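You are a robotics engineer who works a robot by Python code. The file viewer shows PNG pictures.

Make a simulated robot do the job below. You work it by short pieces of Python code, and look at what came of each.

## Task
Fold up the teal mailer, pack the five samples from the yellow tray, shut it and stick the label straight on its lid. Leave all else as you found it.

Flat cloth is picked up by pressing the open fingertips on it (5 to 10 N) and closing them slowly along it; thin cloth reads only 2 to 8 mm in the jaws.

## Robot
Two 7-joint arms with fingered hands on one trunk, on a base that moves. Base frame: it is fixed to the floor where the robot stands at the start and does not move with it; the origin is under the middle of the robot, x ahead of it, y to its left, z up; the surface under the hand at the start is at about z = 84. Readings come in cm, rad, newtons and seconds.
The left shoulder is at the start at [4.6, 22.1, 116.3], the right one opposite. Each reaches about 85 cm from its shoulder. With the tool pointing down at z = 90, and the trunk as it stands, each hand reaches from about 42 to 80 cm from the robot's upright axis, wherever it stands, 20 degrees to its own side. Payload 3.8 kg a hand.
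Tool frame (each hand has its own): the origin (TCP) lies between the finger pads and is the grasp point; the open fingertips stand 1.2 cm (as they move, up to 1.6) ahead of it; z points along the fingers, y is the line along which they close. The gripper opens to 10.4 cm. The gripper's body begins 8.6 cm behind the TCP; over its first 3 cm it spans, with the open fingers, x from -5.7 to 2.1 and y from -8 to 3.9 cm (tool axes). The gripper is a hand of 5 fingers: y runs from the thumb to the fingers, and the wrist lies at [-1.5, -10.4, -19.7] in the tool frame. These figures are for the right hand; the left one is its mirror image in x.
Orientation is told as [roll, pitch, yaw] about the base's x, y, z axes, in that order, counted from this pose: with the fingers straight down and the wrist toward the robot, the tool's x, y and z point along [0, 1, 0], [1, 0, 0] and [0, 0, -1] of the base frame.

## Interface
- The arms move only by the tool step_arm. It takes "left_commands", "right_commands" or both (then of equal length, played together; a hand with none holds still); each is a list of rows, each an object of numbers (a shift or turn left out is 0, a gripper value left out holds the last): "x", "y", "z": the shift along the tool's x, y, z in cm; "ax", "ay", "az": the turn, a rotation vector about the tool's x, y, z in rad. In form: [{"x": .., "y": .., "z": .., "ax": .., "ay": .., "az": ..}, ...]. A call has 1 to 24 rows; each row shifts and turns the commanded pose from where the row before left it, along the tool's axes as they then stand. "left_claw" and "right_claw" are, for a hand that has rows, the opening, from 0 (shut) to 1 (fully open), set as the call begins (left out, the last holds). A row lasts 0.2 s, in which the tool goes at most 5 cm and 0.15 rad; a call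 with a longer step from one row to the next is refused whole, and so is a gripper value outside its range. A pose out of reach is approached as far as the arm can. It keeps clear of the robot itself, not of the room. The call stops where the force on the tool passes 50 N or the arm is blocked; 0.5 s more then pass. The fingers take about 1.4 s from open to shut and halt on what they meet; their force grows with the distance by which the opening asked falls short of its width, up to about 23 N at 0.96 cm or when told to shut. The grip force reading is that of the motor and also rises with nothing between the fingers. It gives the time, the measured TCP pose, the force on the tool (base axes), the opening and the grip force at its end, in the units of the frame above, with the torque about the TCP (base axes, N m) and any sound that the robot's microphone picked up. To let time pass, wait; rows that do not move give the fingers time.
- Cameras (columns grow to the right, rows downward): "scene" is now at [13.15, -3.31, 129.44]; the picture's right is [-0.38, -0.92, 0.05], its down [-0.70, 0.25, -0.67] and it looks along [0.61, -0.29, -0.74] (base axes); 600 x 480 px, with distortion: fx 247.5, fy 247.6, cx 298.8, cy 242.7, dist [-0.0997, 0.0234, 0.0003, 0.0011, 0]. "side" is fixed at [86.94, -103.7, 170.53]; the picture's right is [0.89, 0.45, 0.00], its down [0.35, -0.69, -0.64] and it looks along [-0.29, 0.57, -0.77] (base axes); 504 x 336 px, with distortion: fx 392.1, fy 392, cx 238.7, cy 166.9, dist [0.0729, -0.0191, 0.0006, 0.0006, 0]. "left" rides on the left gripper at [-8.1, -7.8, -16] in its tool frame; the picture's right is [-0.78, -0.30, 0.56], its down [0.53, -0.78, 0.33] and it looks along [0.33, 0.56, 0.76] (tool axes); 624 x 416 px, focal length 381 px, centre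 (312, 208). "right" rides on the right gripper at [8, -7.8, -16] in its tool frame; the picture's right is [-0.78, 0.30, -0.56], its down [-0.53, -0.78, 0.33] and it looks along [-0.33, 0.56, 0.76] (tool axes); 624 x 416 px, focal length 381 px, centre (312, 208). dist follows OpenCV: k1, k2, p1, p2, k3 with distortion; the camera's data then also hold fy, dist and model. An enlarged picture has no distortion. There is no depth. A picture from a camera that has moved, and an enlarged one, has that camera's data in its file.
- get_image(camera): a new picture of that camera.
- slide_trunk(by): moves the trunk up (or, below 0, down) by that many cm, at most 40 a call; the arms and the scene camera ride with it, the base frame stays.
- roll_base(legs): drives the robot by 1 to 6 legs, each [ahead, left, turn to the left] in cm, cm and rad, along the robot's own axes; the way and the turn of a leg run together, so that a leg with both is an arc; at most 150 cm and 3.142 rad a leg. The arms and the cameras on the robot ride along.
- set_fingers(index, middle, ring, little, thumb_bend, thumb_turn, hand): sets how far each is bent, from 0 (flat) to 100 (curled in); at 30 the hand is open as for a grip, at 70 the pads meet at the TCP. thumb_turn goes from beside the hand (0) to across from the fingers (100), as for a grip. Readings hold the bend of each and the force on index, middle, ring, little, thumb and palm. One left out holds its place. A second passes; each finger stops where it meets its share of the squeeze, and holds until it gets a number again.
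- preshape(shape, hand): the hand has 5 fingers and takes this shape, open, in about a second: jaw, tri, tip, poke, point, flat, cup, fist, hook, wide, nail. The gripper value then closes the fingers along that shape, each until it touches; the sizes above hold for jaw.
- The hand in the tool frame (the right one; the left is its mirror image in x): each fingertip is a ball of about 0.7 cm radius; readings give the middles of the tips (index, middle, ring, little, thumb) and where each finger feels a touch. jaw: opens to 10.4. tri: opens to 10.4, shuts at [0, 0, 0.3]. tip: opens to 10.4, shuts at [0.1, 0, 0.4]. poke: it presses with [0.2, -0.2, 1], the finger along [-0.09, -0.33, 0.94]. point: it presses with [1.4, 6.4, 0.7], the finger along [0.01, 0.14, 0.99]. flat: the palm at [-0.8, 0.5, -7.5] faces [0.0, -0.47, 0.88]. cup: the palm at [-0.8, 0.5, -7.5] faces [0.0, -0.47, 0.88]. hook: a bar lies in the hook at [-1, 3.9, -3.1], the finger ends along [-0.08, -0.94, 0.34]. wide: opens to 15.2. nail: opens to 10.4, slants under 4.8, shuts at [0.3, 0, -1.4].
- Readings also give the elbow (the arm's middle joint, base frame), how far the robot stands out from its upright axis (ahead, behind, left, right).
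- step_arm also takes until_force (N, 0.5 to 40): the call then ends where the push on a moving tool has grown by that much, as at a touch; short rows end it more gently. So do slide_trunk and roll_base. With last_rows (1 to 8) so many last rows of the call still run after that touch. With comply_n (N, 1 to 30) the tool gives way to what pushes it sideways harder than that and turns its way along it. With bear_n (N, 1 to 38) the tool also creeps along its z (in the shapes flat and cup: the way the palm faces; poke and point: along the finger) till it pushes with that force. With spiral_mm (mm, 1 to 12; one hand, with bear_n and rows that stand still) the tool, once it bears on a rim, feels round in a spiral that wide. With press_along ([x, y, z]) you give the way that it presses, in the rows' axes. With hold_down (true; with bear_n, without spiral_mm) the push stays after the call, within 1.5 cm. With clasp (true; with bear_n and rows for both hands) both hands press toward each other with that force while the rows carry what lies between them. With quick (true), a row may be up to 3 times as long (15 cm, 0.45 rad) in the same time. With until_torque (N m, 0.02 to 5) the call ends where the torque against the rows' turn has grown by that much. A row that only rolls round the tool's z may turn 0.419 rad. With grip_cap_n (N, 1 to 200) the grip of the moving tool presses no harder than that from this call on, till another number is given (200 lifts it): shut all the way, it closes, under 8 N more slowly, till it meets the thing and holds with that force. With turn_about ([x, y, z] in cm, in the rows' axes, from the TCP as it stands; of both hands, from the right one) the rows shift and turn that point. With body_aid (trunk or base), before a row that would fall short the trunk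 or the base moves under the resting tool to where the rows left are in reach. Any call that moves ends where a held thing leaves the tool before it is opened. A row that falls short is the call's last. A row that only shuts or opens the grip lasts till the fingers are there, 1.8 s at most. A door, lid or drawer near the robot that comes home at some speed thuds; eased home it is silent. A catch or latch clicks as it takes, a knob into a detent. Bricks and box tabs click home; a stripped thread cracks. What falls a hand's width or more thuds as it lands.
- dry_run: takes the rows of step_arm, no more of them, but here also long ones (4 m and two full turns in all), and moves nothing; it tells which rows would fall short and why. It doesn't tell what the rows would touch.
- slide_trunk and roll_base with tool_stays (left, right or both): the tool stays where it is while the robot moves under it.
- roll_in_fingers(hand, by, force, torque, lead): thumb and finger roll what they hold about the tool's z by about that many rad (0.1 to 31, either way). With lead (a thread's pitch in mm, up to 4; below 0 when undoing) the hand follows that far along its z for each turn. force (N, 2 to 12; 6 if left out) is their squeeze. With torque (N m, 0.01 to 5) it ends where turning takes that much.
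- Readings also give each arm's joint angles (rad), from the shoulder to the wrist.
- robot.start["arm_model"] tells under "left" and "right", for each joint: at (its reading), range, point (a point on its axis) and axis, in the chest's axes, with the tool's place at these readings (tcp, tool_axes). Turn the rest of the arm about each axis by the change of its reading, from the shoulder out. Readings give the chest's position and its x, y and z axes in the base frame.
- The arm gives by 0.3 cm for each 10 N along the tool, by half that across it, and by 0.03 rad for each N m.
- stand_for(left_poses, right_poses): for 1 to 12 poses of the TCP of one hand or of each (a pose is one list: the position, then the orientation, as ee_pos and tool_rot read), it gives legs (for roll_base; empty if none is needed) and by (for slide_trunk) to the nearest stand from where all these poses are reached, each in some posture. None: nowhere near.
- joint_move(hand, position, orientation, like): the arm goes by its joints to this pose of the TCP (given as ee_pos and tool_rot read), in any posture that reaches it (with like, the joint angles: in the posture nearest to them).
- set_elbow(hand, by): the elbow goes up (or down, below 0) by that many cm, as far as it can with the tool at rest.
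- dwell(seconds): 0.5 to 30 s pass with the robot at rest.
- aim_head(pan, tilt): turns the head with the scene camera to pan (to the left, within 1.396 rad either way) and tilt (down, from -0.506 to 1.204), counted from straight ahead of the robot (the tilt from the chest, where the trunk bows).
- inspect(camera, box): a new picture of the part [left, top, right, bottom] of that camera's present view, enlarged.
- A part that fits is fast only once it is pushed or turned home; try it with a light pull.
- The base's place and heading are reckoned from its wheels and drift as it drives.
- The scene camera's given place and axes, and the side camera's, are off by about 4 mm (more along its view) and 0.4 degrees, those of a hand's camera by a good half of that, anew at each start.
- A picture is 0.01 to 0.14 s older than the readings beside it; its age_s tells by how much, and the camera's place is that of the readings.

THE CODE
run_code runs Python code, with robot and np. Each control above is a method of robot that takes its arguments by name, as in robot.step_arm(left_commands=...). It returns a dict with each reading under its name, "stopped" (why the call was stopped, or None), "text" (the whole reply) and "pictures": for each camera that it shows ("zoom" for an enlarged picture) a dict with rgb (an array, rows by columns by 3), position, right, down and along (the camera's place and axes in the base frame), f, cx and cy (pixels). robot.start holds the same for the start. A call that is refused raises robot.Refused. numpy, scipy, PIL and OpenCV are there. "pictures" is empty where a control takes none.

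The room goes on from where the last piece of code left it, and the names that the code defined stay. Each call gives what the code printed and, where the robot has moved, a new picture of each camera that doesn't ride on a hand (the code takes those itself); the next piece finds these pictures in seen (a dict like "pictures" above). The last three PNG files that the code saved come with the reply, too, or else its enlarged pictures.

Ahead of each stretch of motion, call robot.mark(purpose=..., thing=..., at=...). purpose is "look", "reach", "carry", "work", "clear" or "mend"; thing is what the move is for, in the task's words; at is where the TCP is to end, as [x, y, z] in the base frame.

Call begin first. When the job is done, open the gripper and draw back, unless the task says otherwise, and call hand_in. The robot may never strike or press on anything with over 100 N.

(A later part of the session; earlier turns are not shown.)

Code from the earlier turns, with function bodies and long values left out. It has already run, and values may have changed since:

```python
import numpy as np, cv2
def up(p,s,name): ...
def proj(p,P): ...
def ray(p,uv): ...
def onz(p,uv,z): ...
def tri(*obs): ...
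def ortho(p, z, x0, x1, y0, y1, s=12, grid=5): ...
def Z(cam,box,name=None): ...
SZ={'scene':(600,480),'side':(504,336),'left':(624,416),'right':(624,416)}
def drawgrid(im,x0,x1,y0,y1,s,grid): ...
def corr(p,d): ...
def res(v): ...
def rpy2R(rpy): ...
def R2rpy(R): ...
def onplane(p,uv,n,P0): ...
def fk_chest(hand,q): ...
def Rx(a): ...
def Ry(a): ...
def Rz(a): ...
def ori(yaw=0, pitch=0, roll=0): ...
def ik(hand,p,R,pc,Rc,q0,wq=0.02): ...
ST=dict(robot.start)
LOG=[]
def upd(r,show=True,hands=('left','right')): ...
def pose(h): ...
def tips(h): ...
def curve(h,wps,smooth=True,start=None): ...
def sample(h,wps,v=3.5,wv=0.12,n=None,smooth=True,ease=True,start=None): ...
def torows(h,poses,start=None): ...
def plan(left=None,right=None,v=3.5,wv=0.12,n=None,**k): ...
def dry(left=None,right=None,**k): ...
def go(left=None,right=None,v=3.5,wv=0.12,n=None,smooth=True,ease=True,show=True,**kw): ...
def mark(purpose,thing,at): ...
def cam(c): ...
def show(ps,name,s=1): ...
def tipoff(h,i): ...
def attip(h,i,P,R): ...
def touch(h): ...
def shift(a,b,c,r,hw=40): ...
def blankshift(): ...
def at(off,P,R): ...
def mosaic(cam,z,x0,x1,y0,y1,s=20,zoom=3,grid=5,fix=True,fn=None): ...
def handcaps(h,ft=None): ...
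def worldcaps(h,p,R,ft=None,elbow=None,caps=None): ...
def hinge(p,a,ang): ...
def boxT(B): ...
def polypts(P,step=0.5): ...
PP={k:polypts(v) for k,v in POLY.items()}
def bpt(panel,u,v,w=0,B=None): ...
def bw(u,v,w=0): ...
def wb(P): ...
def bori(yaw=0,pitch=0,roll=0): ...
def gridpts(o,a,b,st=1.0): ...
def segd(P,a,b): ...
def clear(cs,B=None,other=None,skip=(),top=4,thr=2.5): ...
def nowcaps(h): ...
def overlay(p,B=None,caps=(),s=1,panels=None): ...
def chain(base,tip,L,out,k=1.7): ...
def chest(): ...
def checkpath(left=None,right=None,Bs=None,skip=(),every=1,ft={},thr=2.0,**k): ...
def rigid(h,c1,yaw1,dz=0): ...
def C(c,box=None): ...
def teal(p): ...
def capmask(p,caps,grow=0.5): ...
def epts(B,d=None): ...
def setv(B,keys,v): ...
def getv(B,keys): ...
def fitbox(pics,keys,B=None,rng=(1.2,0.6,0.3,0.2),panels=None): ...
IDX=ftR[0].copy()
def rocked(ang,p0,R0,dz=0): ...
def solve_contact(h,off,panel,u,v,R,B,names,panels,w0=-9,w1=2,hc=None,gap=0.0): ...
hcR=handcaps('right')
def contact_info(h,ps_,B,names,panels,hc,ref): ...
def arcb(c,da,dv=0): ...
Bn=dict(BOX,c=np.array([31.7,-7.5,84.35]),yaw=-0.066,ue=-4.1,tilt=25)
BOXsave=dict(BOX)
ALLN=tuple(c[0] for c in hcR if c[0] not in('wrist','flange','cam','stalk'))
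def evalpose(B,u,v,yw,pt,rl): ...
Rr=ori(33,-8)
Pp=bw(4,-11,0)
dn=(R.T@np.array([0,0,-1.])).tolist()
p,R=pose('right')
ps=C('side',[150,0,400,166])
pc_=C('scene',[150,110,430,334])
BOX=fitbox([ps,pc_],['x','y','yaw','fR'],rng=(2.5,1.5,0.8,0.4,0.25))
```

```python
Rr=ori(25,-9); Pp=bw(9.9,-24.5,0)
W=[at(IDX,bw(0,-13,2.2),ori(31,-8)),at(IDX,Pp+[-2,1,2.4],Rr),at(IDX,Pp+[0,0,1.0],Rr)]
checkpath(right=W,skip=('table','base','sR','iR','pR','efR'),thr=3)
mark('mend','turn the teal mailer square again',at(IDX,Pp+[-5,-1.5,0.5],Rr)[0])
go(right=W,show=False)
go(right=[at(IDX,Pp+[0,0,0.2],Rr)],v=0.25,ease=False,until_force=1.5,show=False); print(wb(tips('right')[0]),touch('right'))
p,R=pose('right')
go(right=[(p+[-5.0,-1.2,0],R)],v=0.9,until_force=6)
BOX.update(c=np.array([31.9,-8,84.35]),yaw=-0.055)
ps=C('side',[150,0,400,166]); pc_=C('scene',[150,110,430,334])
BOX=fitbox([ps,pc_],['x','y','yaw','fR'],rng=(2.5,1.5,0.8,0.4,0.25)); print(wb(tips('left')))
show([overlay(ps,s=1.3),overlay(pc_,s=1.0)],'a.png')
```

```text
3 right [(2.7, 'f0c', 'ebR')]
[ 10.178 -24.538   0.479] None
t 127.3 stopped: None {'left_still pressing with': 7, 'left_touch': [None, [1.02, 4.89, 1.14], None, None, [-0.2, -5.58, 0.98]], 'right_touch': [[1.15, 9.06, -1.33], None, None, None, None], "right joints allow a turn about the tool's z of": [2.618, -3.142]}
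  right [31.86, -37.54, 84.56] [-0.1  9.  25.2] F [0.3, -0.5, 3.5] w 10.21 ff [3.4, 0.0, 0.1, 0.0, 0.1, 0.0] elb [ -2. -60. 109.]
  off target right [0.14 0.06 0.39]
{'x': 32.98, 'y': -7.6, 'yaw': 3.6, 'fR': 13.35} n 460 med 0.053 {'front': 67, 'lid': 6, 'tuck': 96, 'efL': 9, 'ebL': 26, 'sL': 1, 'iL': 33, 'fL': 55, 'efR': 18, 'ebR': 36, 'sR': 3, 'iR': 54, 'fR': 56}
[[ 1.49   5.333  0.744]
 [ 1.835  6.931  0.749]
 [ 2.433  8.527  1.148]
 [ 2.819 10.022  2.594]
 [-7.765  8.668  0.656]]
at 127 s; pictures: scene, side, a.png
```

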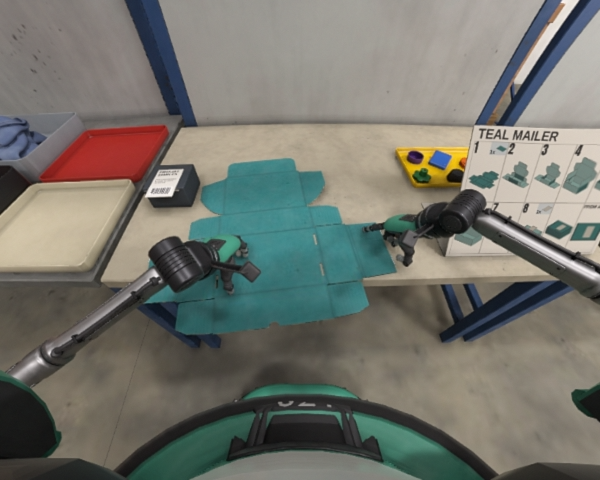

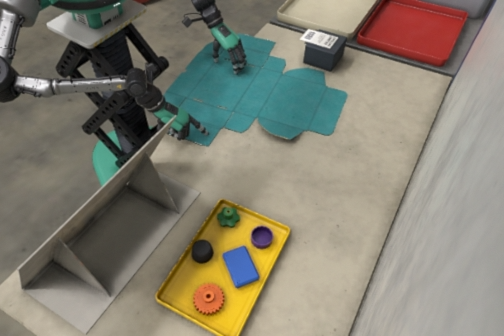

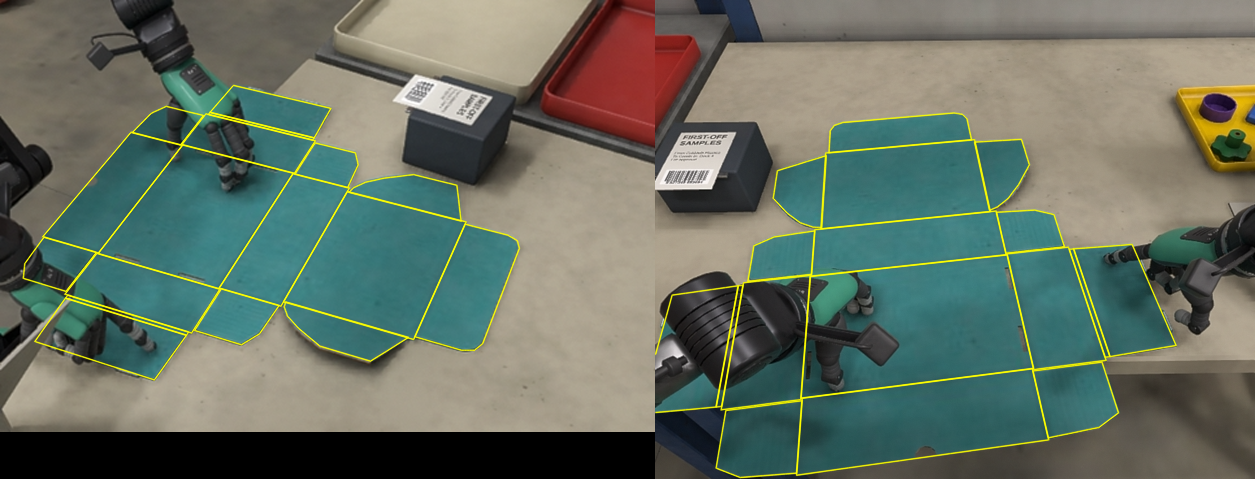

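```python
r=upd(robot.step_arm(left_commands=[{}]*5,bear_n=2.5,hold_down=True),hands=('left',))
p,R=pose('right'); dn=(R.T@np.array([0,0,-1.])).tolist()
r=upd(robot.step_arm(right_commands=[{}]*3,bear_n=10,press_along=dn),hands=('right',))
p,R=pose('right')
go(right=[(p+[-4.2,-0.9,0],R)],v=0.8,bear_n=10,press_along=dn)
BOX.update(c=np.array([31.9,-8,84.35]),yaw=-0.055)
ps=C('side',[150,0,400,166]); pc_=C('scene',[150,110,430,334])
BOX=fitbox([ps,pc_],['x','y','yaw','fR'],rng=(2.5,1.5,0.8,0.4,0.25)); print(wb(tips('left')))
show([overlay(ps,s=1.3),overlay(pc_,s=1.0)],'a.png')
```

```text
t 128.9 stopped: None {'left_mean force': [-0.5, 0.53, 3.48], 'left_still pressing with': 2.5, 'left_touch': [None, [1.04, 4.94, 1.17], None, None, [-0.41, -5.52, 1.01]], 'right_mean force': [0.61, -0.23, 1.51], 'right_touch': [[1.29, 9.2, -1.43], None, None, None, None], "left joints allow a turn about the tool's z of": [4.014, -1.396]}
  left [29.62, -0.42, 85.46] [ -0.2  -1.1 -12.8] F [-0.6, -0.6, 2.2] w 8.08 ff [0.0, 1.4, 0.0, 0.0, 0.8, 0.1] elb [ -0.  30. 101.]
t 130.0 stopped: None {'left_mean force': [0.3, -0.68, 2.62], 'left_still pressing with': 2.5, 'left_touch': [None, None, None, None, [-0.34, -5.36, 1.11]], 'right_mean force': [-0.38, -0.68, 2.81], 'right_touch': [[1.68, 10.0, -2.24], None, None, None, None], "right joints allow a turn about the tool's z of": [2.618, -3.142]}
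  right [31.85, -37.56, 83.75] [ 0.   9.2 25.4] F [0.4, -0.2, 0.9] w 11.17 ff [0.6, 0.0, 0.0, 0.0, 0.0, 0.1] elb [ -1. -60. 109.]
t 132.0 stopped: None {'left_still pressing with': 2.5, 'left_touch': [None, None, None, None, [-0.54, -5.51, 1.09]], 'right_touch': [[0.66, 9.82, -2.11], None, None, None, None], "right joints allow a turn about the tool's z of": [2.443, -3.316]}
  right [27.76, -38.21, 83.5] [ 0.1  7.8 26. ] F [1.6, 3.2, 8.5] w 10.91 ff [8.5, 0.1, 0.0, 0.0, 0.1, 0.0] elb [ -5. -61. 111.]
  off target right [ 0.11  0.25 -0.25]
{'x': 31.76, 'y': -7.21, 'yaw': -2.4, 'fR': 13.44} n 467 med 0.056 {'front': 64, 'lid': 6, 'tuck': 96, 'efL': 6, 'ebL': 29, 'iL': 35, 'fL': 55, 'efR': 27, 'ebR': 36, 'sR': 4, 'iR': 53, 'fR': 56}
[[ 2.151  5.295  0.826]
 [ 2.468  6.986  0.818]
 [ 2.748  8.574  1.219]
 [ 2.97  10.106  2.661]
 [-7.404  7.523  0.727]]
at 132 s; pictures: scene, side, a.png
```

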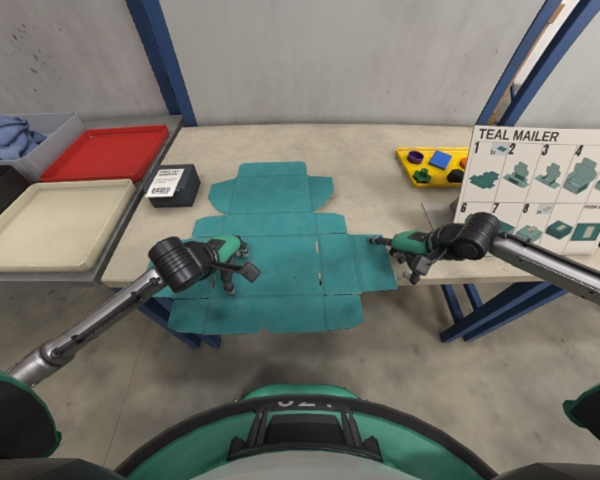

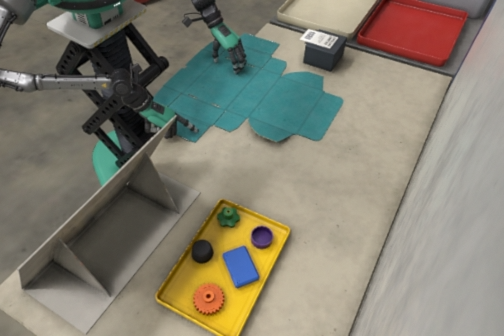

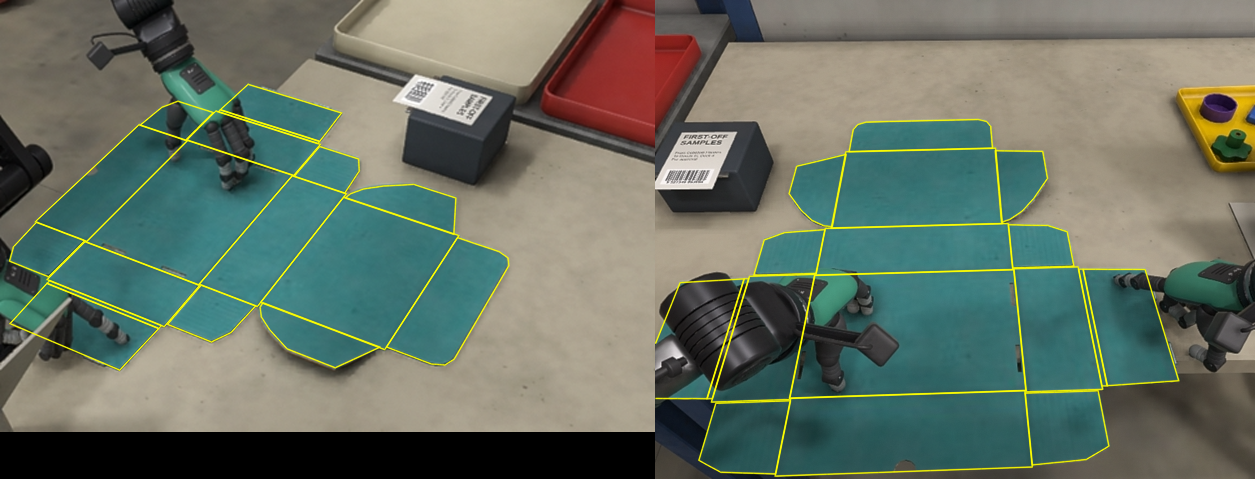

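```python
BOX.update(ue=-4.1,tilt=0,back=0,lid=0)
Bt=dict(BOX,tilt=25)
HOLD0=pose('left')
pre=at(IDX,bw(25,-21.5,7.0),bori(32,22))
fin,w,e,wr,cl=evalpose(Bt,23.5,-9,65,30,0); print(w,e,wr,cl,wb(fin[0]+fin[1]@IDX))
fin=(fin[0]+[0,0,-0.2],fin[1])
W1=[at(IDX,bw(7,-25.5,4),bori(28,0)),at(IDX,bw(18,-23,7),bori(30,15)),pre]
checkpath(right=W1,thr=2.5,every=2)
for t in (8,16,25): print(t,clear(worldcaps('right',*pre,caps=hcR),dict(BOX,tilt=t),thr=3))
mid=at(IDX,bw(24.3,-15,7.0),bori(48,27))
for s in np.linspace(0,1,7):
    ps_=sample('right',[mid,fin],n=12,ease=False,start=pre)[max(0,int(s*12)-1)]
    q,e,el,wr=ik('right',*ps_,*chest(),np.array(ST['right_joint angles']))
    print(round(s,2),round(e,1),clear(worldcaps('right',*ps_,elbow=el,caps=hcR),Bt,thr=3,top=5))
dry(right=W1+[mid,fin],left=[rocked(25,*HOLD0)])
```

```text
-3.9 0.0 [ 44. -41.  98.] [(0.0, 'palm0', 'fR'), (0.8, 'f0a', 'lid'), (1.3, 'thb', 'table'), (2.0, 'tha', 'ebR')] [22.498 -9.     8.067]
0 right [(2.1, 'thc', 'table'), (2.2, 'f0c', 'iR')]
6 right [(2.1, 'thc', 'table')]
7 right [(1.6, 'thc', 'table'), (2.2, 'wrist', 'card')]
8 [(1.6, 'thc', 'table'), (2.2, 'f0c', 'fR'), (2.2, 'wrist', 'card')]
16 [(1.6, 'thc', 'table'), (2.2, 'wrist', 'card'), (2.8, 'f0b', 'fR')]
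25 [(1.6, 'thc', 'table'), (2.2, 'wrist', 'card')]
0.0 0.0 [(1.4, 'thc', 'table'), (2.0, 'wrist', 'card')]
0.17 0.0 [(1.2, 'thc', 'table'), (1.9, 'wrist', 'card')]
0.33 0.0 [(0.9, 'thc', 'table'), (2.0, 'wrist', 'card')]
0.5 0.0 [(0.7, 'thc', 'table'), (2.5, 'wrist', 'card'), (2.6, 'f0a', 'fR')]
0.67 0.0 [(0.7, 'thc', 'table'), (1.9, 'f0a', 'fR'), (2.8, 'tha', 'ebR')]
0.83 0.0 [(0.8, 'thc', 'table'), (1.1, 'palm0', 'fR'), (2.3, 'f0a', 'lid'), (2.3, 'tha', 'ebR')]
1.0 0.0 [(0.2, 'palm0', 'fR'), (1.0, 'f0a', 'lid'), (1.1, 'thb', 'table'), (2.0, 'tha', 'ebR')]
14 rows: every row is in reach
left fingertips at the last pose, as now bent (base frame): [[33.2, -2.1, 87.6], [33.5, -0.4, 87.7], [33.7, 1.2, 88.2], [33.4, 2.8, 89.6], [24.7, 0.5, 83.5]]
right fingertips at the last pose, as now bent (base frame): [[54.7, -17.6, 91.6], [51.4, -27.1, 88.6], [52.5, -28.4, 89.2], [53.3, -29.3, 89.6], [50.1, -26.9, 84.8]]
at 132 s; pictures: scene, side
```

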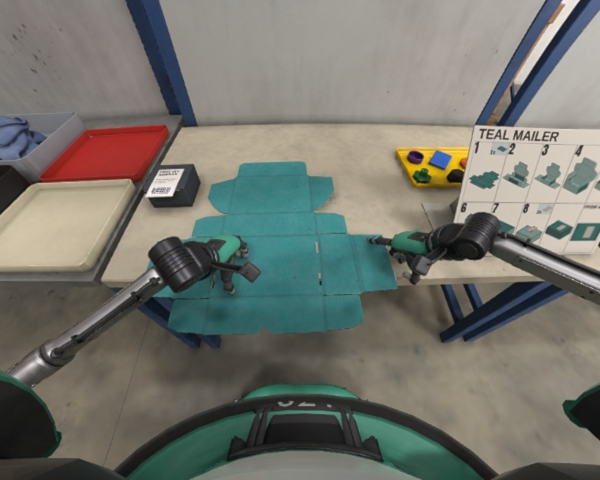

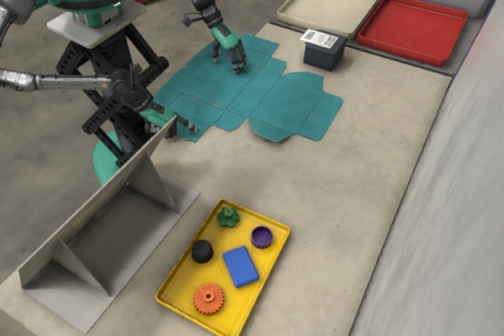

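```python
mark('reach','lid of the teal mailer',pre[0])
go(right=W1,show=False); print(ST['right_fingertips'],ST['right_bend'])
mark('work','rock the teal mailer up on the table edge',rocked(27,*HOLD0)[0])
go(left=[rocked(a,*HOLD0,dz=-0.15) for a in (2,10,19,27)],wv=0.055,until_force=12); print(touch('left'))
BOX.update(tilt=25,lid=-2)
ps=C('side',[150,0,400,166]); pc_=C('scene',[150,90,430,314]); Rp=C('right')
BOX=fitbox([ps,pc_,Rp],['x','y','yaw','tilt','back','lid'],rng=(2,1,0.5,0.25))
show([overlay(ps,s=1.4),overlay(Rp,s=1.1)],'a.png')
```

```text
[[1.18, 9.09, -1.92], [-0.95, -0.44, -4.74], [-2.51, -0.76, -5.57], [-3.62, -0.82, -6.05], [0.17, -2.63, -1.49]] [3.0, 93.0, 95.0, 96.0, 45.0, 100.0]
t 136.6 stopped: None {'left_touch': [None, [1.2, 5.02, 1.18], None, None, [-0.26, -5.61, 1.01]], "left joints allow a turn about the tool's z of": [1.047, -1.396]}
  left [28.66, -0.36, 86.11] [  4.2 -27.3 -14. ] F [-2.1, -1.0, 6.7] w 8.37 ff [0.0, 1.2, 0.0, 0.1, 5.5, 0.0] elb [ -8.  31. 102.]
{1: ([33.78, -0.31, 87.44], [0.51, 0.17, -0.62]), 4: ([24.23, 0.55, 82.63], [-0.3, -0.19, -0.99])}
{'x': 31.5, 'y': -7.24, 'yaw': -2.86, 'tilt': 26.43, 'back': -0.27, 'lid': -2.61} n 415 med 0.061 {'front': 26, 'back': 1, 'lid': 9, 'tuck': 96, 'efL': 6, 'ebL': 30, 'iL': 42, 'fL': 48, 'efR': 5, 'ebR': 44, 'sR': 6, 'pR': 1, 'iR': 47, 'fR': 54}
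at 137 s; pictures: scene, side, a.png
```

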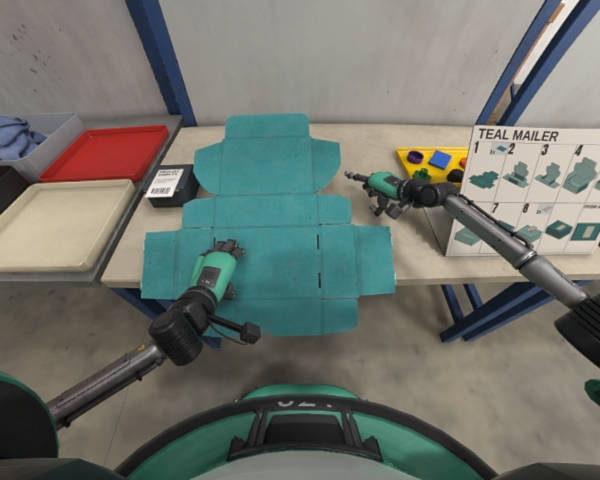

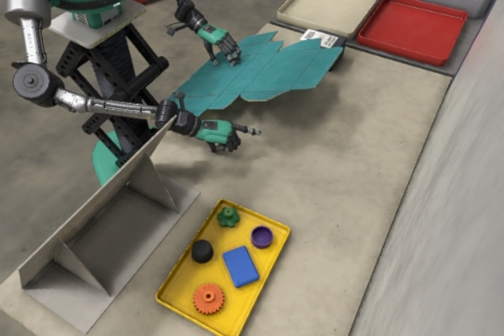

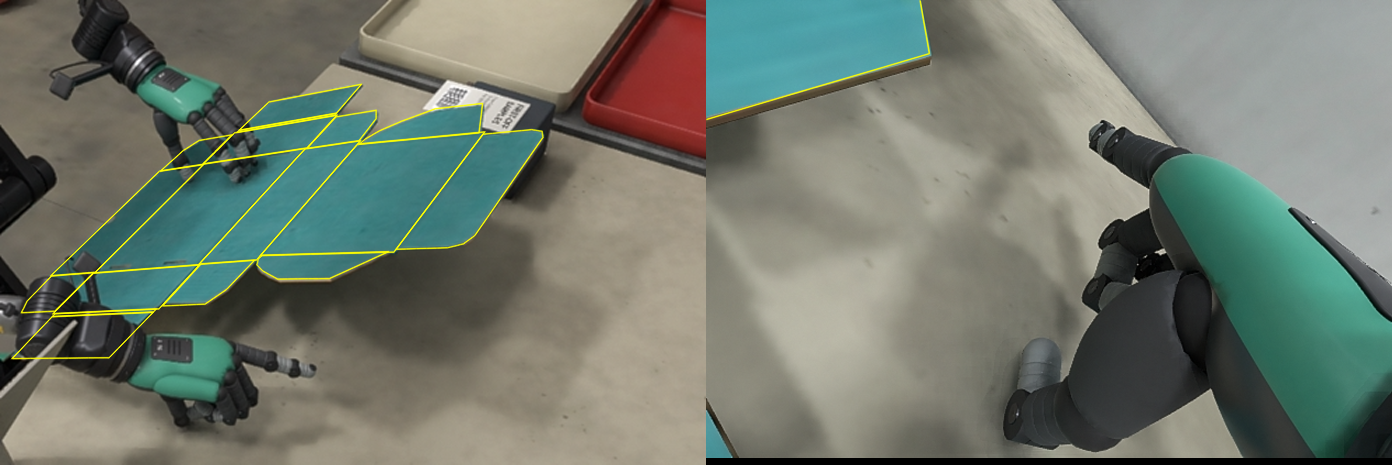

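```python
IDX=np.array([1.18,9.09,-1.92]); hcR=handcaps('right')
fin,w,e,wr,cl=evalpose(BOX,24,-8.5,65,30,0); print(w,e,wr,cl,wb(fin[0]+fin[1]@IDX))
mid=at(IDX,bw(24,-15,7.4),bori(48,27))
mark('reach','lid of the teal mailer',fin[0])
go(right=[mid,(fin[0]+[0,0,-0.1],fin[1])],v=2.2,until_force=4,show=False); print(LOG[-1]['stopped'],touch('right'))
SQ=[]
for tl,th,yw,pt,u in [(18,14,68,29,24.2),(9,31,73,27,24.5),(0,48,78,24,24.8),(0,62,83,18,25),(0,76,87,10,25),(0,90,90,4,25),(0,105,90,0,25)]:
    B=dict(BOX,tilt=tl,back=th,lid=2,fR=20)
    ps_,w,e,wr,cl=evalpose(B,u,-8,yw,pt,0); SQ.append(ps_); print(tl,th,w,e,wr,wb(ps_[0]+ps_[1]@IDX).round(1),cl)
Rp=C('right'); ps=C('side',[150,0,400,166]); show([overlay(ps,s=1.4),overlay(Rp,s=1.1)],'a.png')
```

```text
-4.0 0.0 [ 44. -41.  98.] [(0.0, 'palm0', 'fR'), (0.5, 'f0a', 'lid'), (1.7, 'thb', 'table'), (2.2, 'tha', 'ebR')] [22.736 -8.5    8.473]
None None
18 14 -3.8 0.0 [ 46. -41. 100.] [23.1 -8.   9.3] [(0.0, 'palm0', 'fR'), (0.2, 'f0a', 'lid'), (2.6, 'thc', 'table'), (2.9, 'tha', 'ebR')]
9 31 -3.7 0.0 [ 48. -41. 101.] [22.9 -8.   9.7] [(0.0, 'palm0', 'fR'), (0.2, 'f0a', 'lid'), (3.5, 'thc', 'table')]
0 48 -3.4 0.0 [ 49. -41. 103.] [21.8 -8.  10.2] [(0.0, 'palm0', 'fR'), (0.1, 'f0a', 'lid')]
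0 62 -2.8 0.0 [ 48. -40. 109.] [18.5 -8.  13.5] [(0.0, 'f0a', 'fR'), (0.0, 'f0a', 'lid')]
0 76 -2.1 0.0 [ 46. -38. 114.] [14.2 -8.  15.7] [(0.0, 'f0a', 'fR'), (-0.0, 'f0a', 'lid'), (3.7, 'f0a', 'tuck')]
0 90 -1.1 0.0 [ 42. -37. 117.] [ 9.2 -8.  16.6] [(0.0, 'f0a', 'fR'), (-0.0, 'f0a', 'lid'), (2.9, 'f0a', 'tuck')]
0 105 -0.8 0.0 [ 37. -35. 118.] [ 4.5 -8.  16.2] [(-0.1, 'f0c', 'lid'), (0.7, 'f0a', 'fR'), (3.0, 'f0a', 'tuck')]
at 142 s; pictures: scene, side, a.png
```

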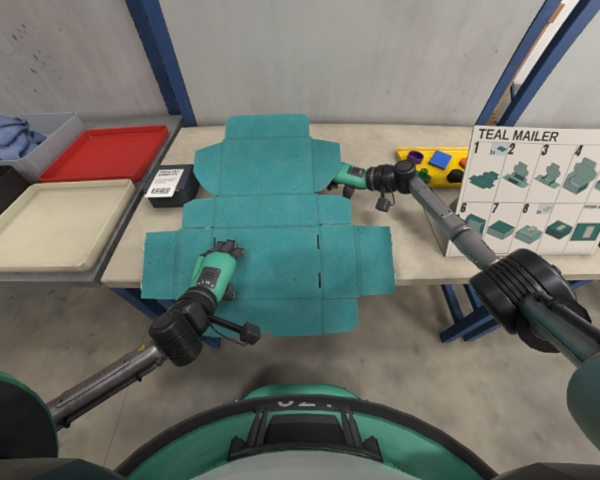

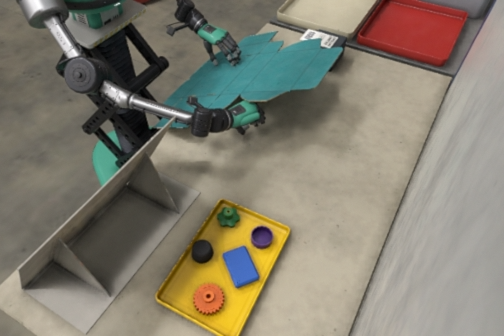

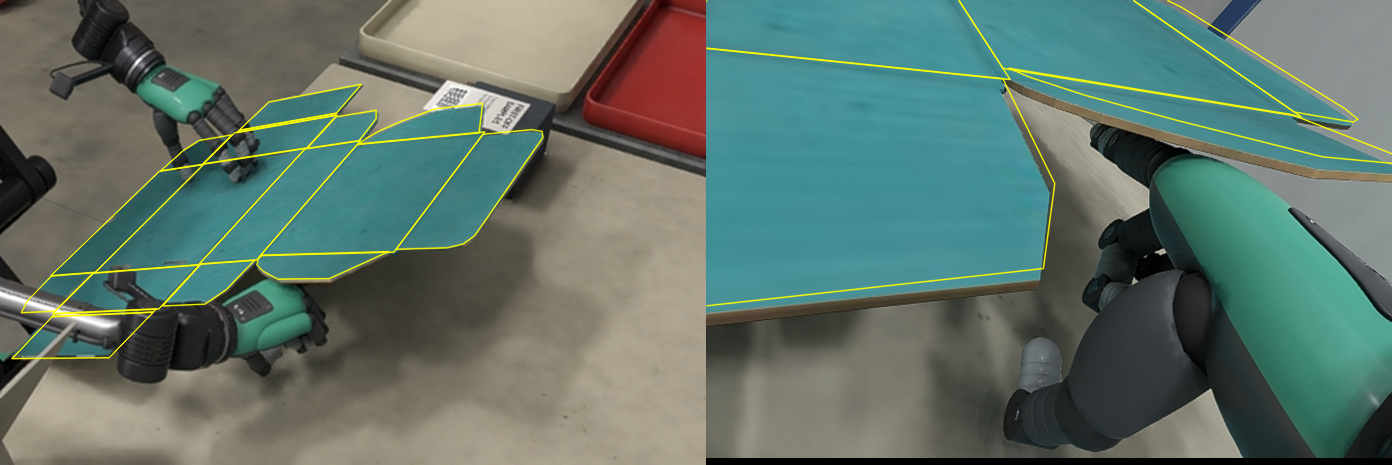

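```python
mark('work','fold up the back wall and lid',SQ[2][0])
r=upd(robot.step_arm(left_commands=[dict(z=0.25),dict(z=0.25)]),hands=('left',))
dzm=pose('left')[0]-rocked(27,*HOLD0)[0]; print(dzm)
WL=[rocked(a,*HOLD0,dz=-0.15) for a in (18.5,9.3,0)]
go(left=WL,right=SQ[:3],n=14,until_force=25)
r=upd(robot.step_arm(left_commands=[{}]*3,bear_n=28,hold_down=True)); print(touch('right'))
BOX.update(tilt=0,back=46,lid=2,fR=18)
ps=C('side',[150,0,400,166]); pc_=C('scene',[150,70,430,294]); Rp=C('right')
BOX=fitbox([ps,pc_],['x','y','yaw','back','lid','fR'],rng=(2.5,1.5,0.8,0.4,0.25))
show([overlay(ps,s=1.4),overlay(pc_,s=1.0)],'a.png')
```

```text
t 142.9 stopped: None {'left_touch': [None, [1.03, 4.94, 1.23], None, None, [-0.31, -5.59, 0.97]], "left joints allow a turn about the tool's z of": [1.047, -1.396]}
  left [28.68, -0.33, 86.1] [  4.3 -27.2 -13.9] F [-6.2, 2.7, 14.0] w 8.37 ff [0.1, 4.6, 0.0, 0.1, 11.4, 0.0] elb [ -8.  31. 102.]
[-0.007 -0.023 -0.032]
t 146.4 stopped: None {'left_touch': [None, [1.14, 5.12, 1.11], None, None, [-0.35, -5.58, 0.9]], 'right_touch': [[1.74, 6.4, -5.15], None, None, None, None], "left joints allow a turn about the tool's z of": [4.014, -1.396], "right joints allow a turn about the tool's z of": [0.873, 0.0]}
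  left [29.69, -0.35, 85.46] [ -0.2  -1.5 -12.4] F [-6.2, 1.9, 15.5] w 8.39 ff [0.0, 9.6, 0.0, 0.0, 6.0, 0.0] elb [ -0.  30. 101.]
  right [51.96, -23.84, 89.04] [  0.2 -23.8  75.3] F [1.4, -0.4, -2.3] w 10.31 ff [1.6, 0.0, 0.1, 0.0, 0.0, 0.8] elb [ 17. -39. 111.]
t 147.5 stopped: None {'left_mean force': [-5.78, 0.91, 25.1], 'left_still pressing with': 28, 'left_touch': [None, [0.99, 4.99, 1.27], None, None, [-0.37, -5.75, 0.96]], 'right_mean force': [1.43, -0.97, -1.64], 'right_touch': [[1.66, 6.63, -5.34], None, None, None, None], "left joints allow a turn about the tool's z of": [4.014, -1.396]}
  left [29.91, -0.36, 85.43] [ -0.2  -1.8 -12.3] F [-6.3, 0.7, 26.4] w 8.49 ff [0.0, 12.8, 0.0, 0.0, 13.8, 0.1] elb [  0.  30. 101.]
  right [51.92, -23.81, 89.14] [  0.2 -23.9  75.3] F [1.7, -1.3, -1.4] w 10.58 ff [1.7, 0.0, 0.0, 0.0, 0.1, 0.8] elb [ 17. -40. 111.]
{0: ([51.32, -19.63, 96.72], [-1.58, -3.5, 1.77])}
{'x': 32.01, 'y': -7.13, 'yaw': -1.37, 'back': 45.56, 'lid': 5.12, 'fR': 19.89} n 349 med 0.057 {'base': 3, 'front': 25, 'back': 2, 'lid': 15, 'tuck': 85, 'efL': 7, 'ebL': 16, 'iL': 31, 'fL': 38, 'efR': 12, 'ebR': 18, 'sR': 3, 'iR': 75, 'fR': 19}
at 148 s; pictures: scene, side, a.png
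```

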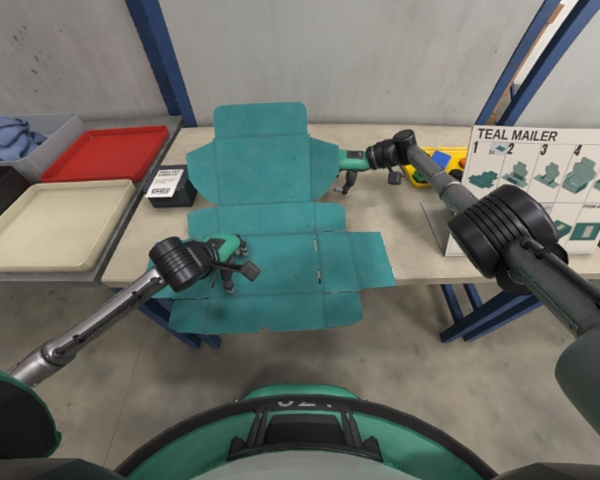

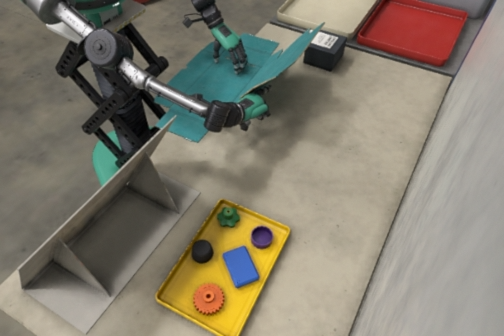

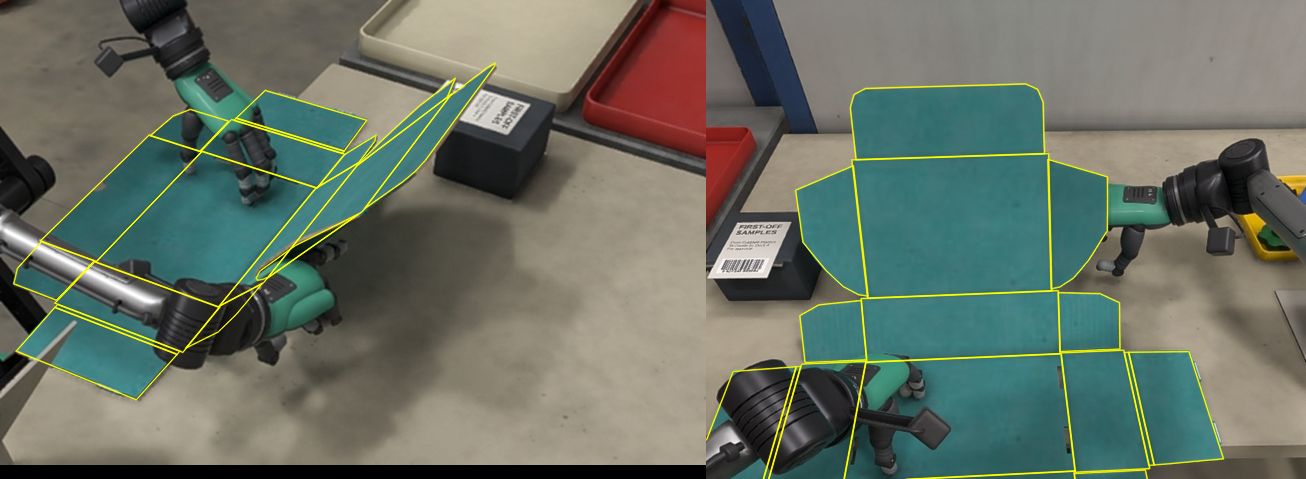

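```python
SQ=[]
for th,yw,pt,u,v in [(60,83,18,24,-8),(75,87,10,22.5,-7.5),(90,90,5,21,-7),(102,92,3,20,-6.5),(113,93,3,20,-6.5)]:
    B=dict(BOX,back=th,lid=3)
    ps_,w,e,wr,cl=evalpose(B,u,v,yw,pt,0); SQ.append(ps_); print(th,w,e,wr,wb(ps_[0]+ps_[1]@IDX).round(1),cl,clear(nowcaps('left'),B,skip=('base','table','front','sL'),top=1))
mark('work','fold up the back wall and lid',SQ[-1][0])
go(right=SQ,v=1.8,until_force=8); print(touch('right'))
BOX.update(back=110,lid=4,fR=15)
def views(cen=None,half=26,z=8):
    cen=bw(0,0,z) if cen is None else np.array(cen,float); out=[]
    for c in('side','scene'):
        p=C(c); uv=proj(p,cen); s=p['f']/((cen-p['position'])@p['along'])*half; W,H=SZ[c]; a=H/W
        s=min(s*1.25,W/2); x0=np.clip(uv[0]-s,0,W-2*s); y0=np.clip(uv[1]-s*a,0,H-2*s*a); out.append(C(c,[x0,y0,x0+2*s,y0+2*s*a]))
    return out
ps,pc_=views(z=10,half=30)
BOX=fitbox([ps,pc_],['x','y','yaw','back','lid','fR'],rng=(2.5,1.5,0.8,0.4,0.25))
show([overlay(ps,s=1.4),overlay(pc_,s=1.0)],'a.png')
```

```text
60 -2.9 0.0 [ 49. -40. 108.] [18.4 -8.  12.4] [(0.0, 'f0a', 'fR'), (0.0, 'f0a', 'lid')] []
75 -2.2 0.0 [ 47. -37. 112.] [13.9 -7.5 13.2] [(0.0, 'f0a', 'fR'), (-0.0, 'f0a', 'lid')] []
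90 -1.1 0.0 [ 43. -35. 113.] [ 9.2 -7.  12.6] [(0.0, 'f0a', 'fR'), (-0.0, 'f0a', 'lid'), (3.1, 'thc', 'ebR'), (3.8, 'f0c', 'back')] []
102 -0.9 0.0 [ 41. -34. 113.] [ 6.7 -6.5 11.5] [(0.0, 'f0c', 'lid'), (1.0, 'f0a', 'fR'), (2.3, 'thc', 'ebR'), (2.8, 'f0c', 'back')] []
113 -0.8 0.0 [ 40. -34. 112.] [ 4.5 -6.5 11. ] [(0.0, 'f0c', 'lid'), (1.8, 'f0a', 'fR'), (2.0, 'thc', 'ebR'), (2.8, 'f0c', 'back')] [(1.2, 'f3a', 'back')]
t 155.1 stopped: None {'left_still pressing with': 28, 'left_touch': [None, [0.98, 4.94, 1.22], None, None, [-0.33, -5.68, 1.01]], 'right_touch': [[1.66, 8.57, -1.21], None, None, None, None], "right joints allow a turn about the tool's z of": [3.665, -2.094]}
  right [37.78, -22.7, 92.68] [-0.2 -3.  91.1] F [1.3, 0.0, 1.2] w 9.77 ff [1.4, 0.1, 0.0, 0.1, 0.0, 0.0] elb [ 12. -51. 109.]
{0: ([35.95, -14.24, 94.34], [-0.48, -0.02, -0.29])}
{'x': 32.06, 'y': -7.23, 'yaw': -1.45, 'back': 110.34, 'lid': 2.26, 'fR': 12.55} n 394 med 0.057 {'base': 36, 'front': 34, 'back': 36, 'tuck': 40, 'ebL': 15, 'sL': 11, 'iL': 25, 'fL': 42, 'efR': 36, 'ebR': 21, 'sR': 12, 'pR': 1, 'iR': 82, 'fR': 3}
at 155 s; pictures: scene, side, a.png
```

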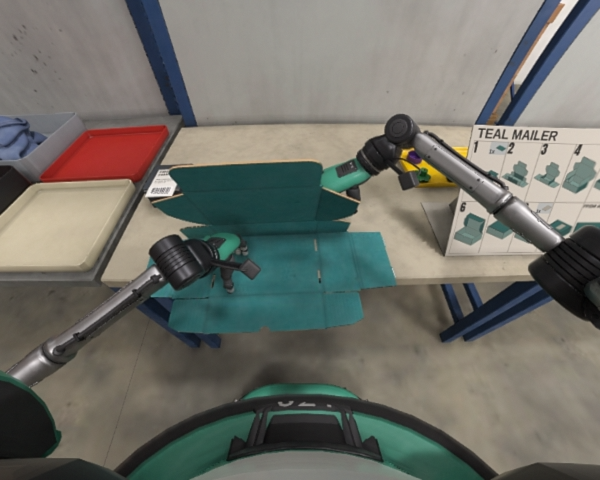

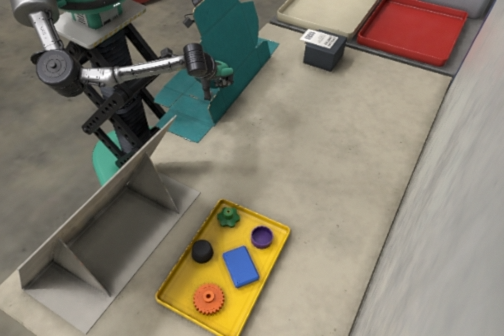

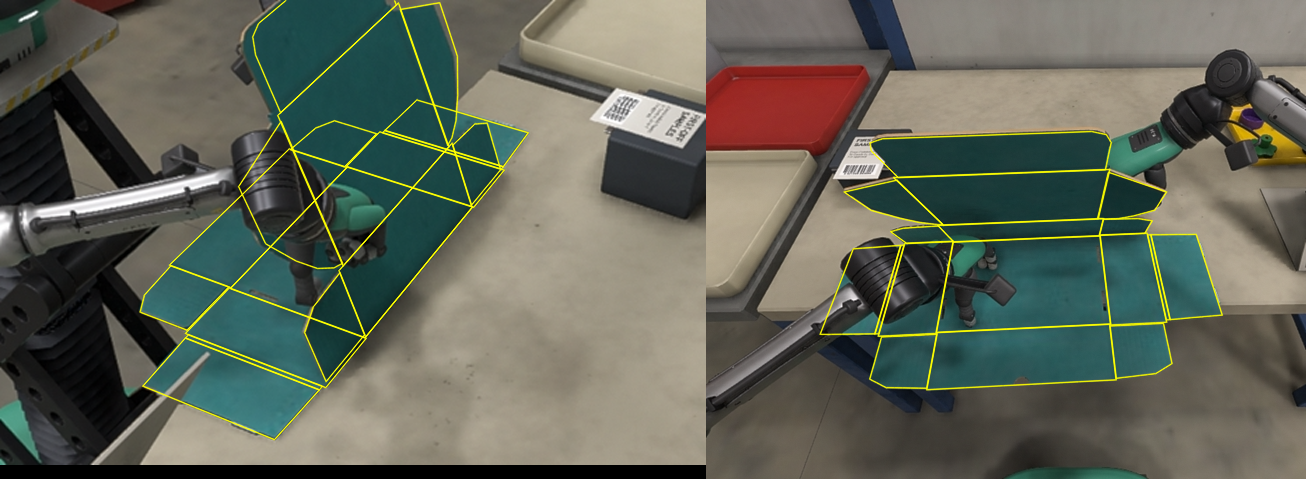

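```python
W=[at(IDX,bw(8.5,-7.5,11.8),bori(91,4)),at(IDX,bw(13.5,-9,11),bori(86,4))]
mark('clear','back wall of the teal mailer',W[-1][0])
go(right=W,v=2.2); print(touch('right'))
BOX.update(back=88,lid=0)
ps,pc_=views(z=10,half=30)
BOX=fitbox([ps,pc_],['x','y','yaw','back','lid','fR'],rng=(3,2,1.5,0.8,0.4,0.25))
show([overlay(ps,s=1.4),overlay(pc_,s=1.0)],'a.png')
```

```text
t 157.8 stopped: None {'left_still pressing with': 28, 'left_touch': [None, [0.99, 5.03, 1.16], None, None, [-0.36, -5.77, 0.97]], "right joints allow a turn about the tool's z of": [3.491, -0.524]}
  right [45.83, -25.55, 92.88] [ 0.  -4.1 85. ] F [0.6, 0.0, 0.5] w 10.34 ff [0.1, 0.0, 0.0, 0.1, 0.0, 0.6] elb [ 15. -46. 111.]
None
{'x': 32.04, 'y': -7.19, 'yaw': -1.48, 'back': 75.84, 'lid': 5.29, 'fR': 3.81} n 381 med 0.089 {'base': 10, 'front': 38, 'back': 17, 'lid': 25, 'tuck': 39, 'efL': 7, 'ebL': 25, 'sL': 11, 'iL': 20, 'fL': 28, 'efR': 36, 'ebR': 21, 'sR': 6, 'pR': 1, 'iR': 82, 'fR': 15}
at 158 s; pictures: scene, side, a.png
```

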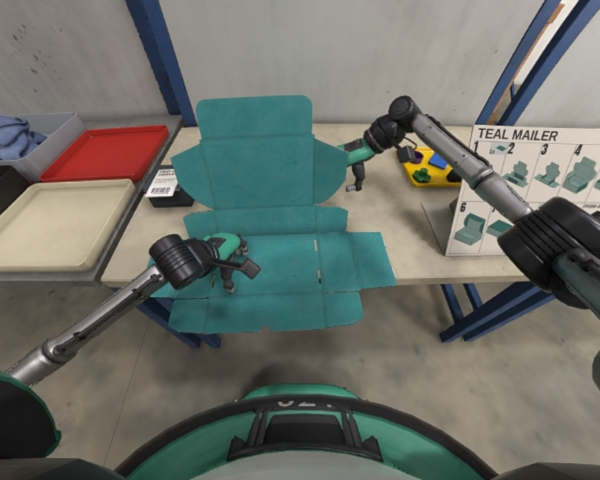

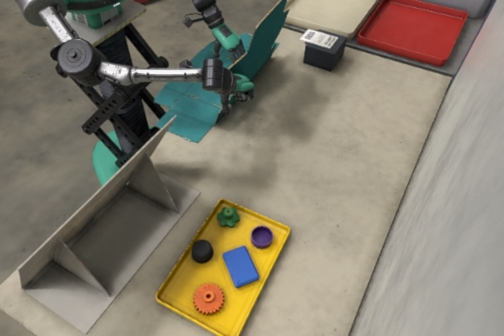

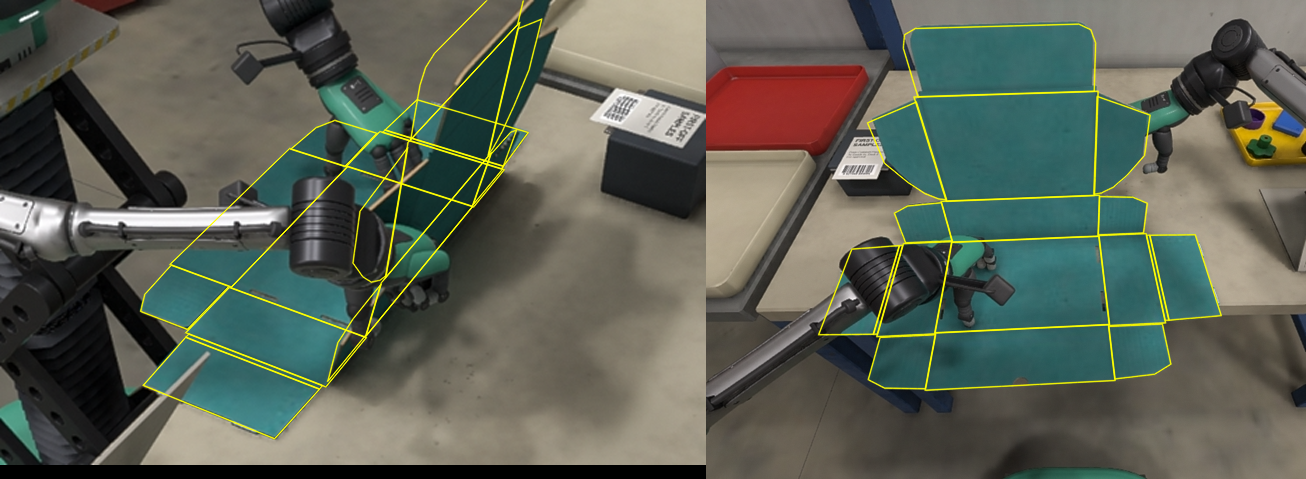

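```python
r=upd(robot.dwell(seconds=1.5),hands=('right',)); print(touch('right'),r['right_moment'])
BOX.update(back=74,lid=0,fR=13)
ps,pc_=views(z=12,half=32)
BOX=fitbox([ps,pc_],['x','y','yaw','back','lid','fR'],rng=(1.5,0.8,0.4,0.25))
print(clear(nowcaps('right')))
show([overlay(ps,s=1.4),overlay(pc_,s=1.0)],'a.png')
```

```text
t 159.3 stopped: None {'left_mean force': [-3.56, 1.81, 27.45], 'left_still pressing with': 28, 'left_touch': [None, [0.98, 5.0, 1.15], None, None, [-0.36, -5.69, 1.0]], 'right_mean force': [0.6, -0.18, 0.07]}
  right [45.85, -25.56, 92.87] [ 0.  -4.1 84.9] F [0.8, 0.9, 0.5] w 10.35 ff [0.1, 0.0, 0.1, 0.0, 0.1, 0.5] elb [ 15. -46. 110.]
None [0.03, 0.05, 0.0]
{'x': 32.0, 'y': -7.15, 'yaw': -1.42, 'back': 74.23, 'lid': -0.81, 'fR': 24.88} n 406 med 0.066 {'base': 11, 'front': 38, 'back': 18, 'lid': 3, 'tuck': 69, 'efL': 9, 'ebL': 26, 'sL': 11, 'iL': 20, 'fL': 42, 'efR': 35, 'ebR': 20, 'sR': 7, 'pR': 1, 'iR': 82, 'fR': 14}
[(-0.3, 'f0a', 'lid'), (-0.2, 'f0a', 'fR')]
at 159 s; pictures: scene, side, a.png
```

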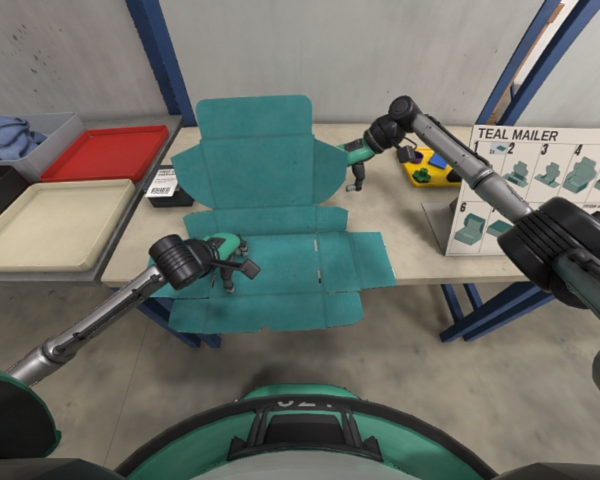

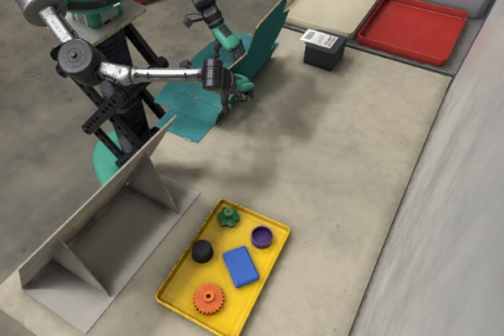

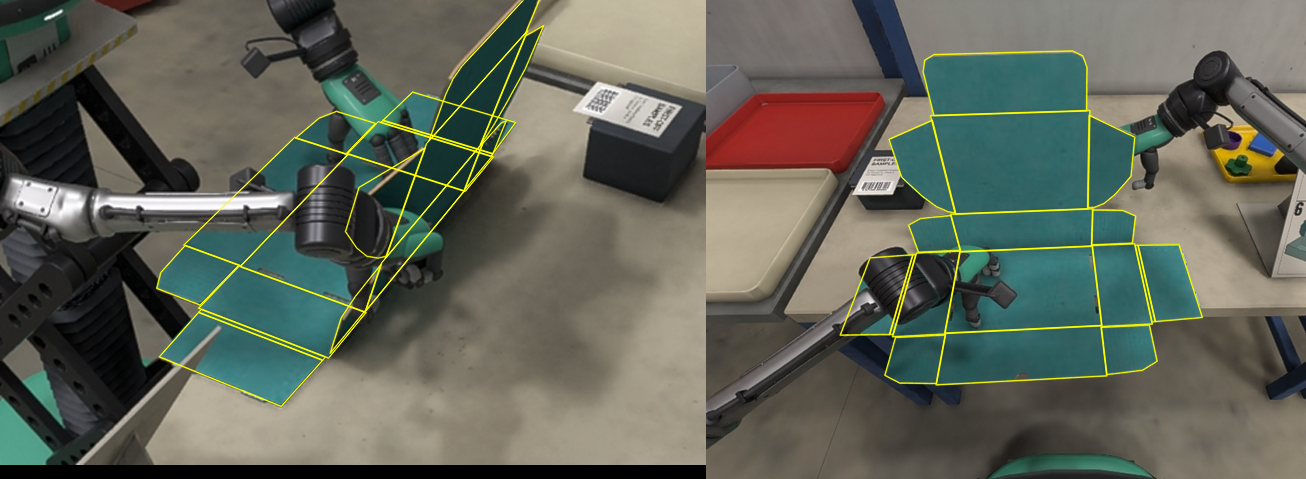

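```python
SQ=[]
for th,yw,pt,u,v in [(60,80,14,22.5,-8.5),(47,74,20,23.5,-8.5),(36,68,20,24,-9)]:
    B=dict(BOX,back=th,lid=0,fR=16)
    ps_,w,e,wr,cl=evalpose(B,u,v,yw,pt,0); SQ.append(ps_); print(th,w,e,wr,wb(ps_[0]+ps_[1]@IDX).round(1),cl)
mark('clear','back wall of the teal mailer',SQ[1][0])
go(right=SQ[:2]+[SQ[1]],v=2.0,show=False)
r=upd(robot.step_arm(right_commands=[{}]*3),hands=('right',)); print(touch('right'))
BOX.update(back=48,lid=-1,fR=14)
ps,pc_=views(z=10,half=32)
BOX=fitbox([ps,pc_],['x','y','yaw','back','lid','fR'],rng=(3,1.5,0.8,0.4,0.25))
print(clear(nowcaps('right')))
show([overlay(ps,s=1.4),overlay(pc_,s=1.0)],'a.png')
```

```text
60 -3.9 0.0 [ 49. -39. 107.] [18.9 -8.5 10.2] [(0.0, 'palm0', 'fR'), (0.7, 'f0a', 'lid')]
47 -4.6 0.0 [ 49. -40. 102.] [22.1 -8.5  7.9] [(0.0, 'palm0', 'fR'), (0.9, 'f0a', 'lid'), (2.9, 'thc', 'table')]
36 -5.1 0.2 [ 48. -40.  99.] [24. -9.  5.] [(-0.0, 'palm0', 'fR'), (0.0, 'thc', 'table'), (1.2, 'f0a', 'lid'), (4.0, 'tha', 'ebR')]
t 162.2 stopped: None {'left_mean force': [-1.4, -0.09, 27.16], 'left_still pressing with': 28, 'left_touch': [None, [1.06, 4.89, 1.24], None, None, [-0.35, -5.63, 1.08]], 'right_mean force': [-0.04, -0.22, -0.16], "right joints allow a turn about the tool's z of": [0.698, 0.0]}
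  right [52.67, -24.26, 87.23] [ -0.2 -19.7  72.9] F [-0.3, -0.1, -0.3] w 10.35 ff [0.0, 0.1, 0.0, 0.1, 0.1, 0.3] elb [ 18. -38. 112.]
None
{'x': 31.97, 'y': -7.17, 'yaw': -1.36, 'back': 45.03, 'lid': 0.25, 'fR': 16.41} n 410 med 0.058 {'front': 51, 'lid': 21, 'tuck': 91, 'efL': 9, 'ebL': 14, 'iL': 30, 'fL': 42, 'efR': 30, 'ebR': 17, 'pR': 1, 'iR': 78, 'fR': 26}
[(-0.3, 'palm0', 'fR'), (0.7, 'f0a', 'lid')]
at 162 s; pictures: scene, side, a.png
```

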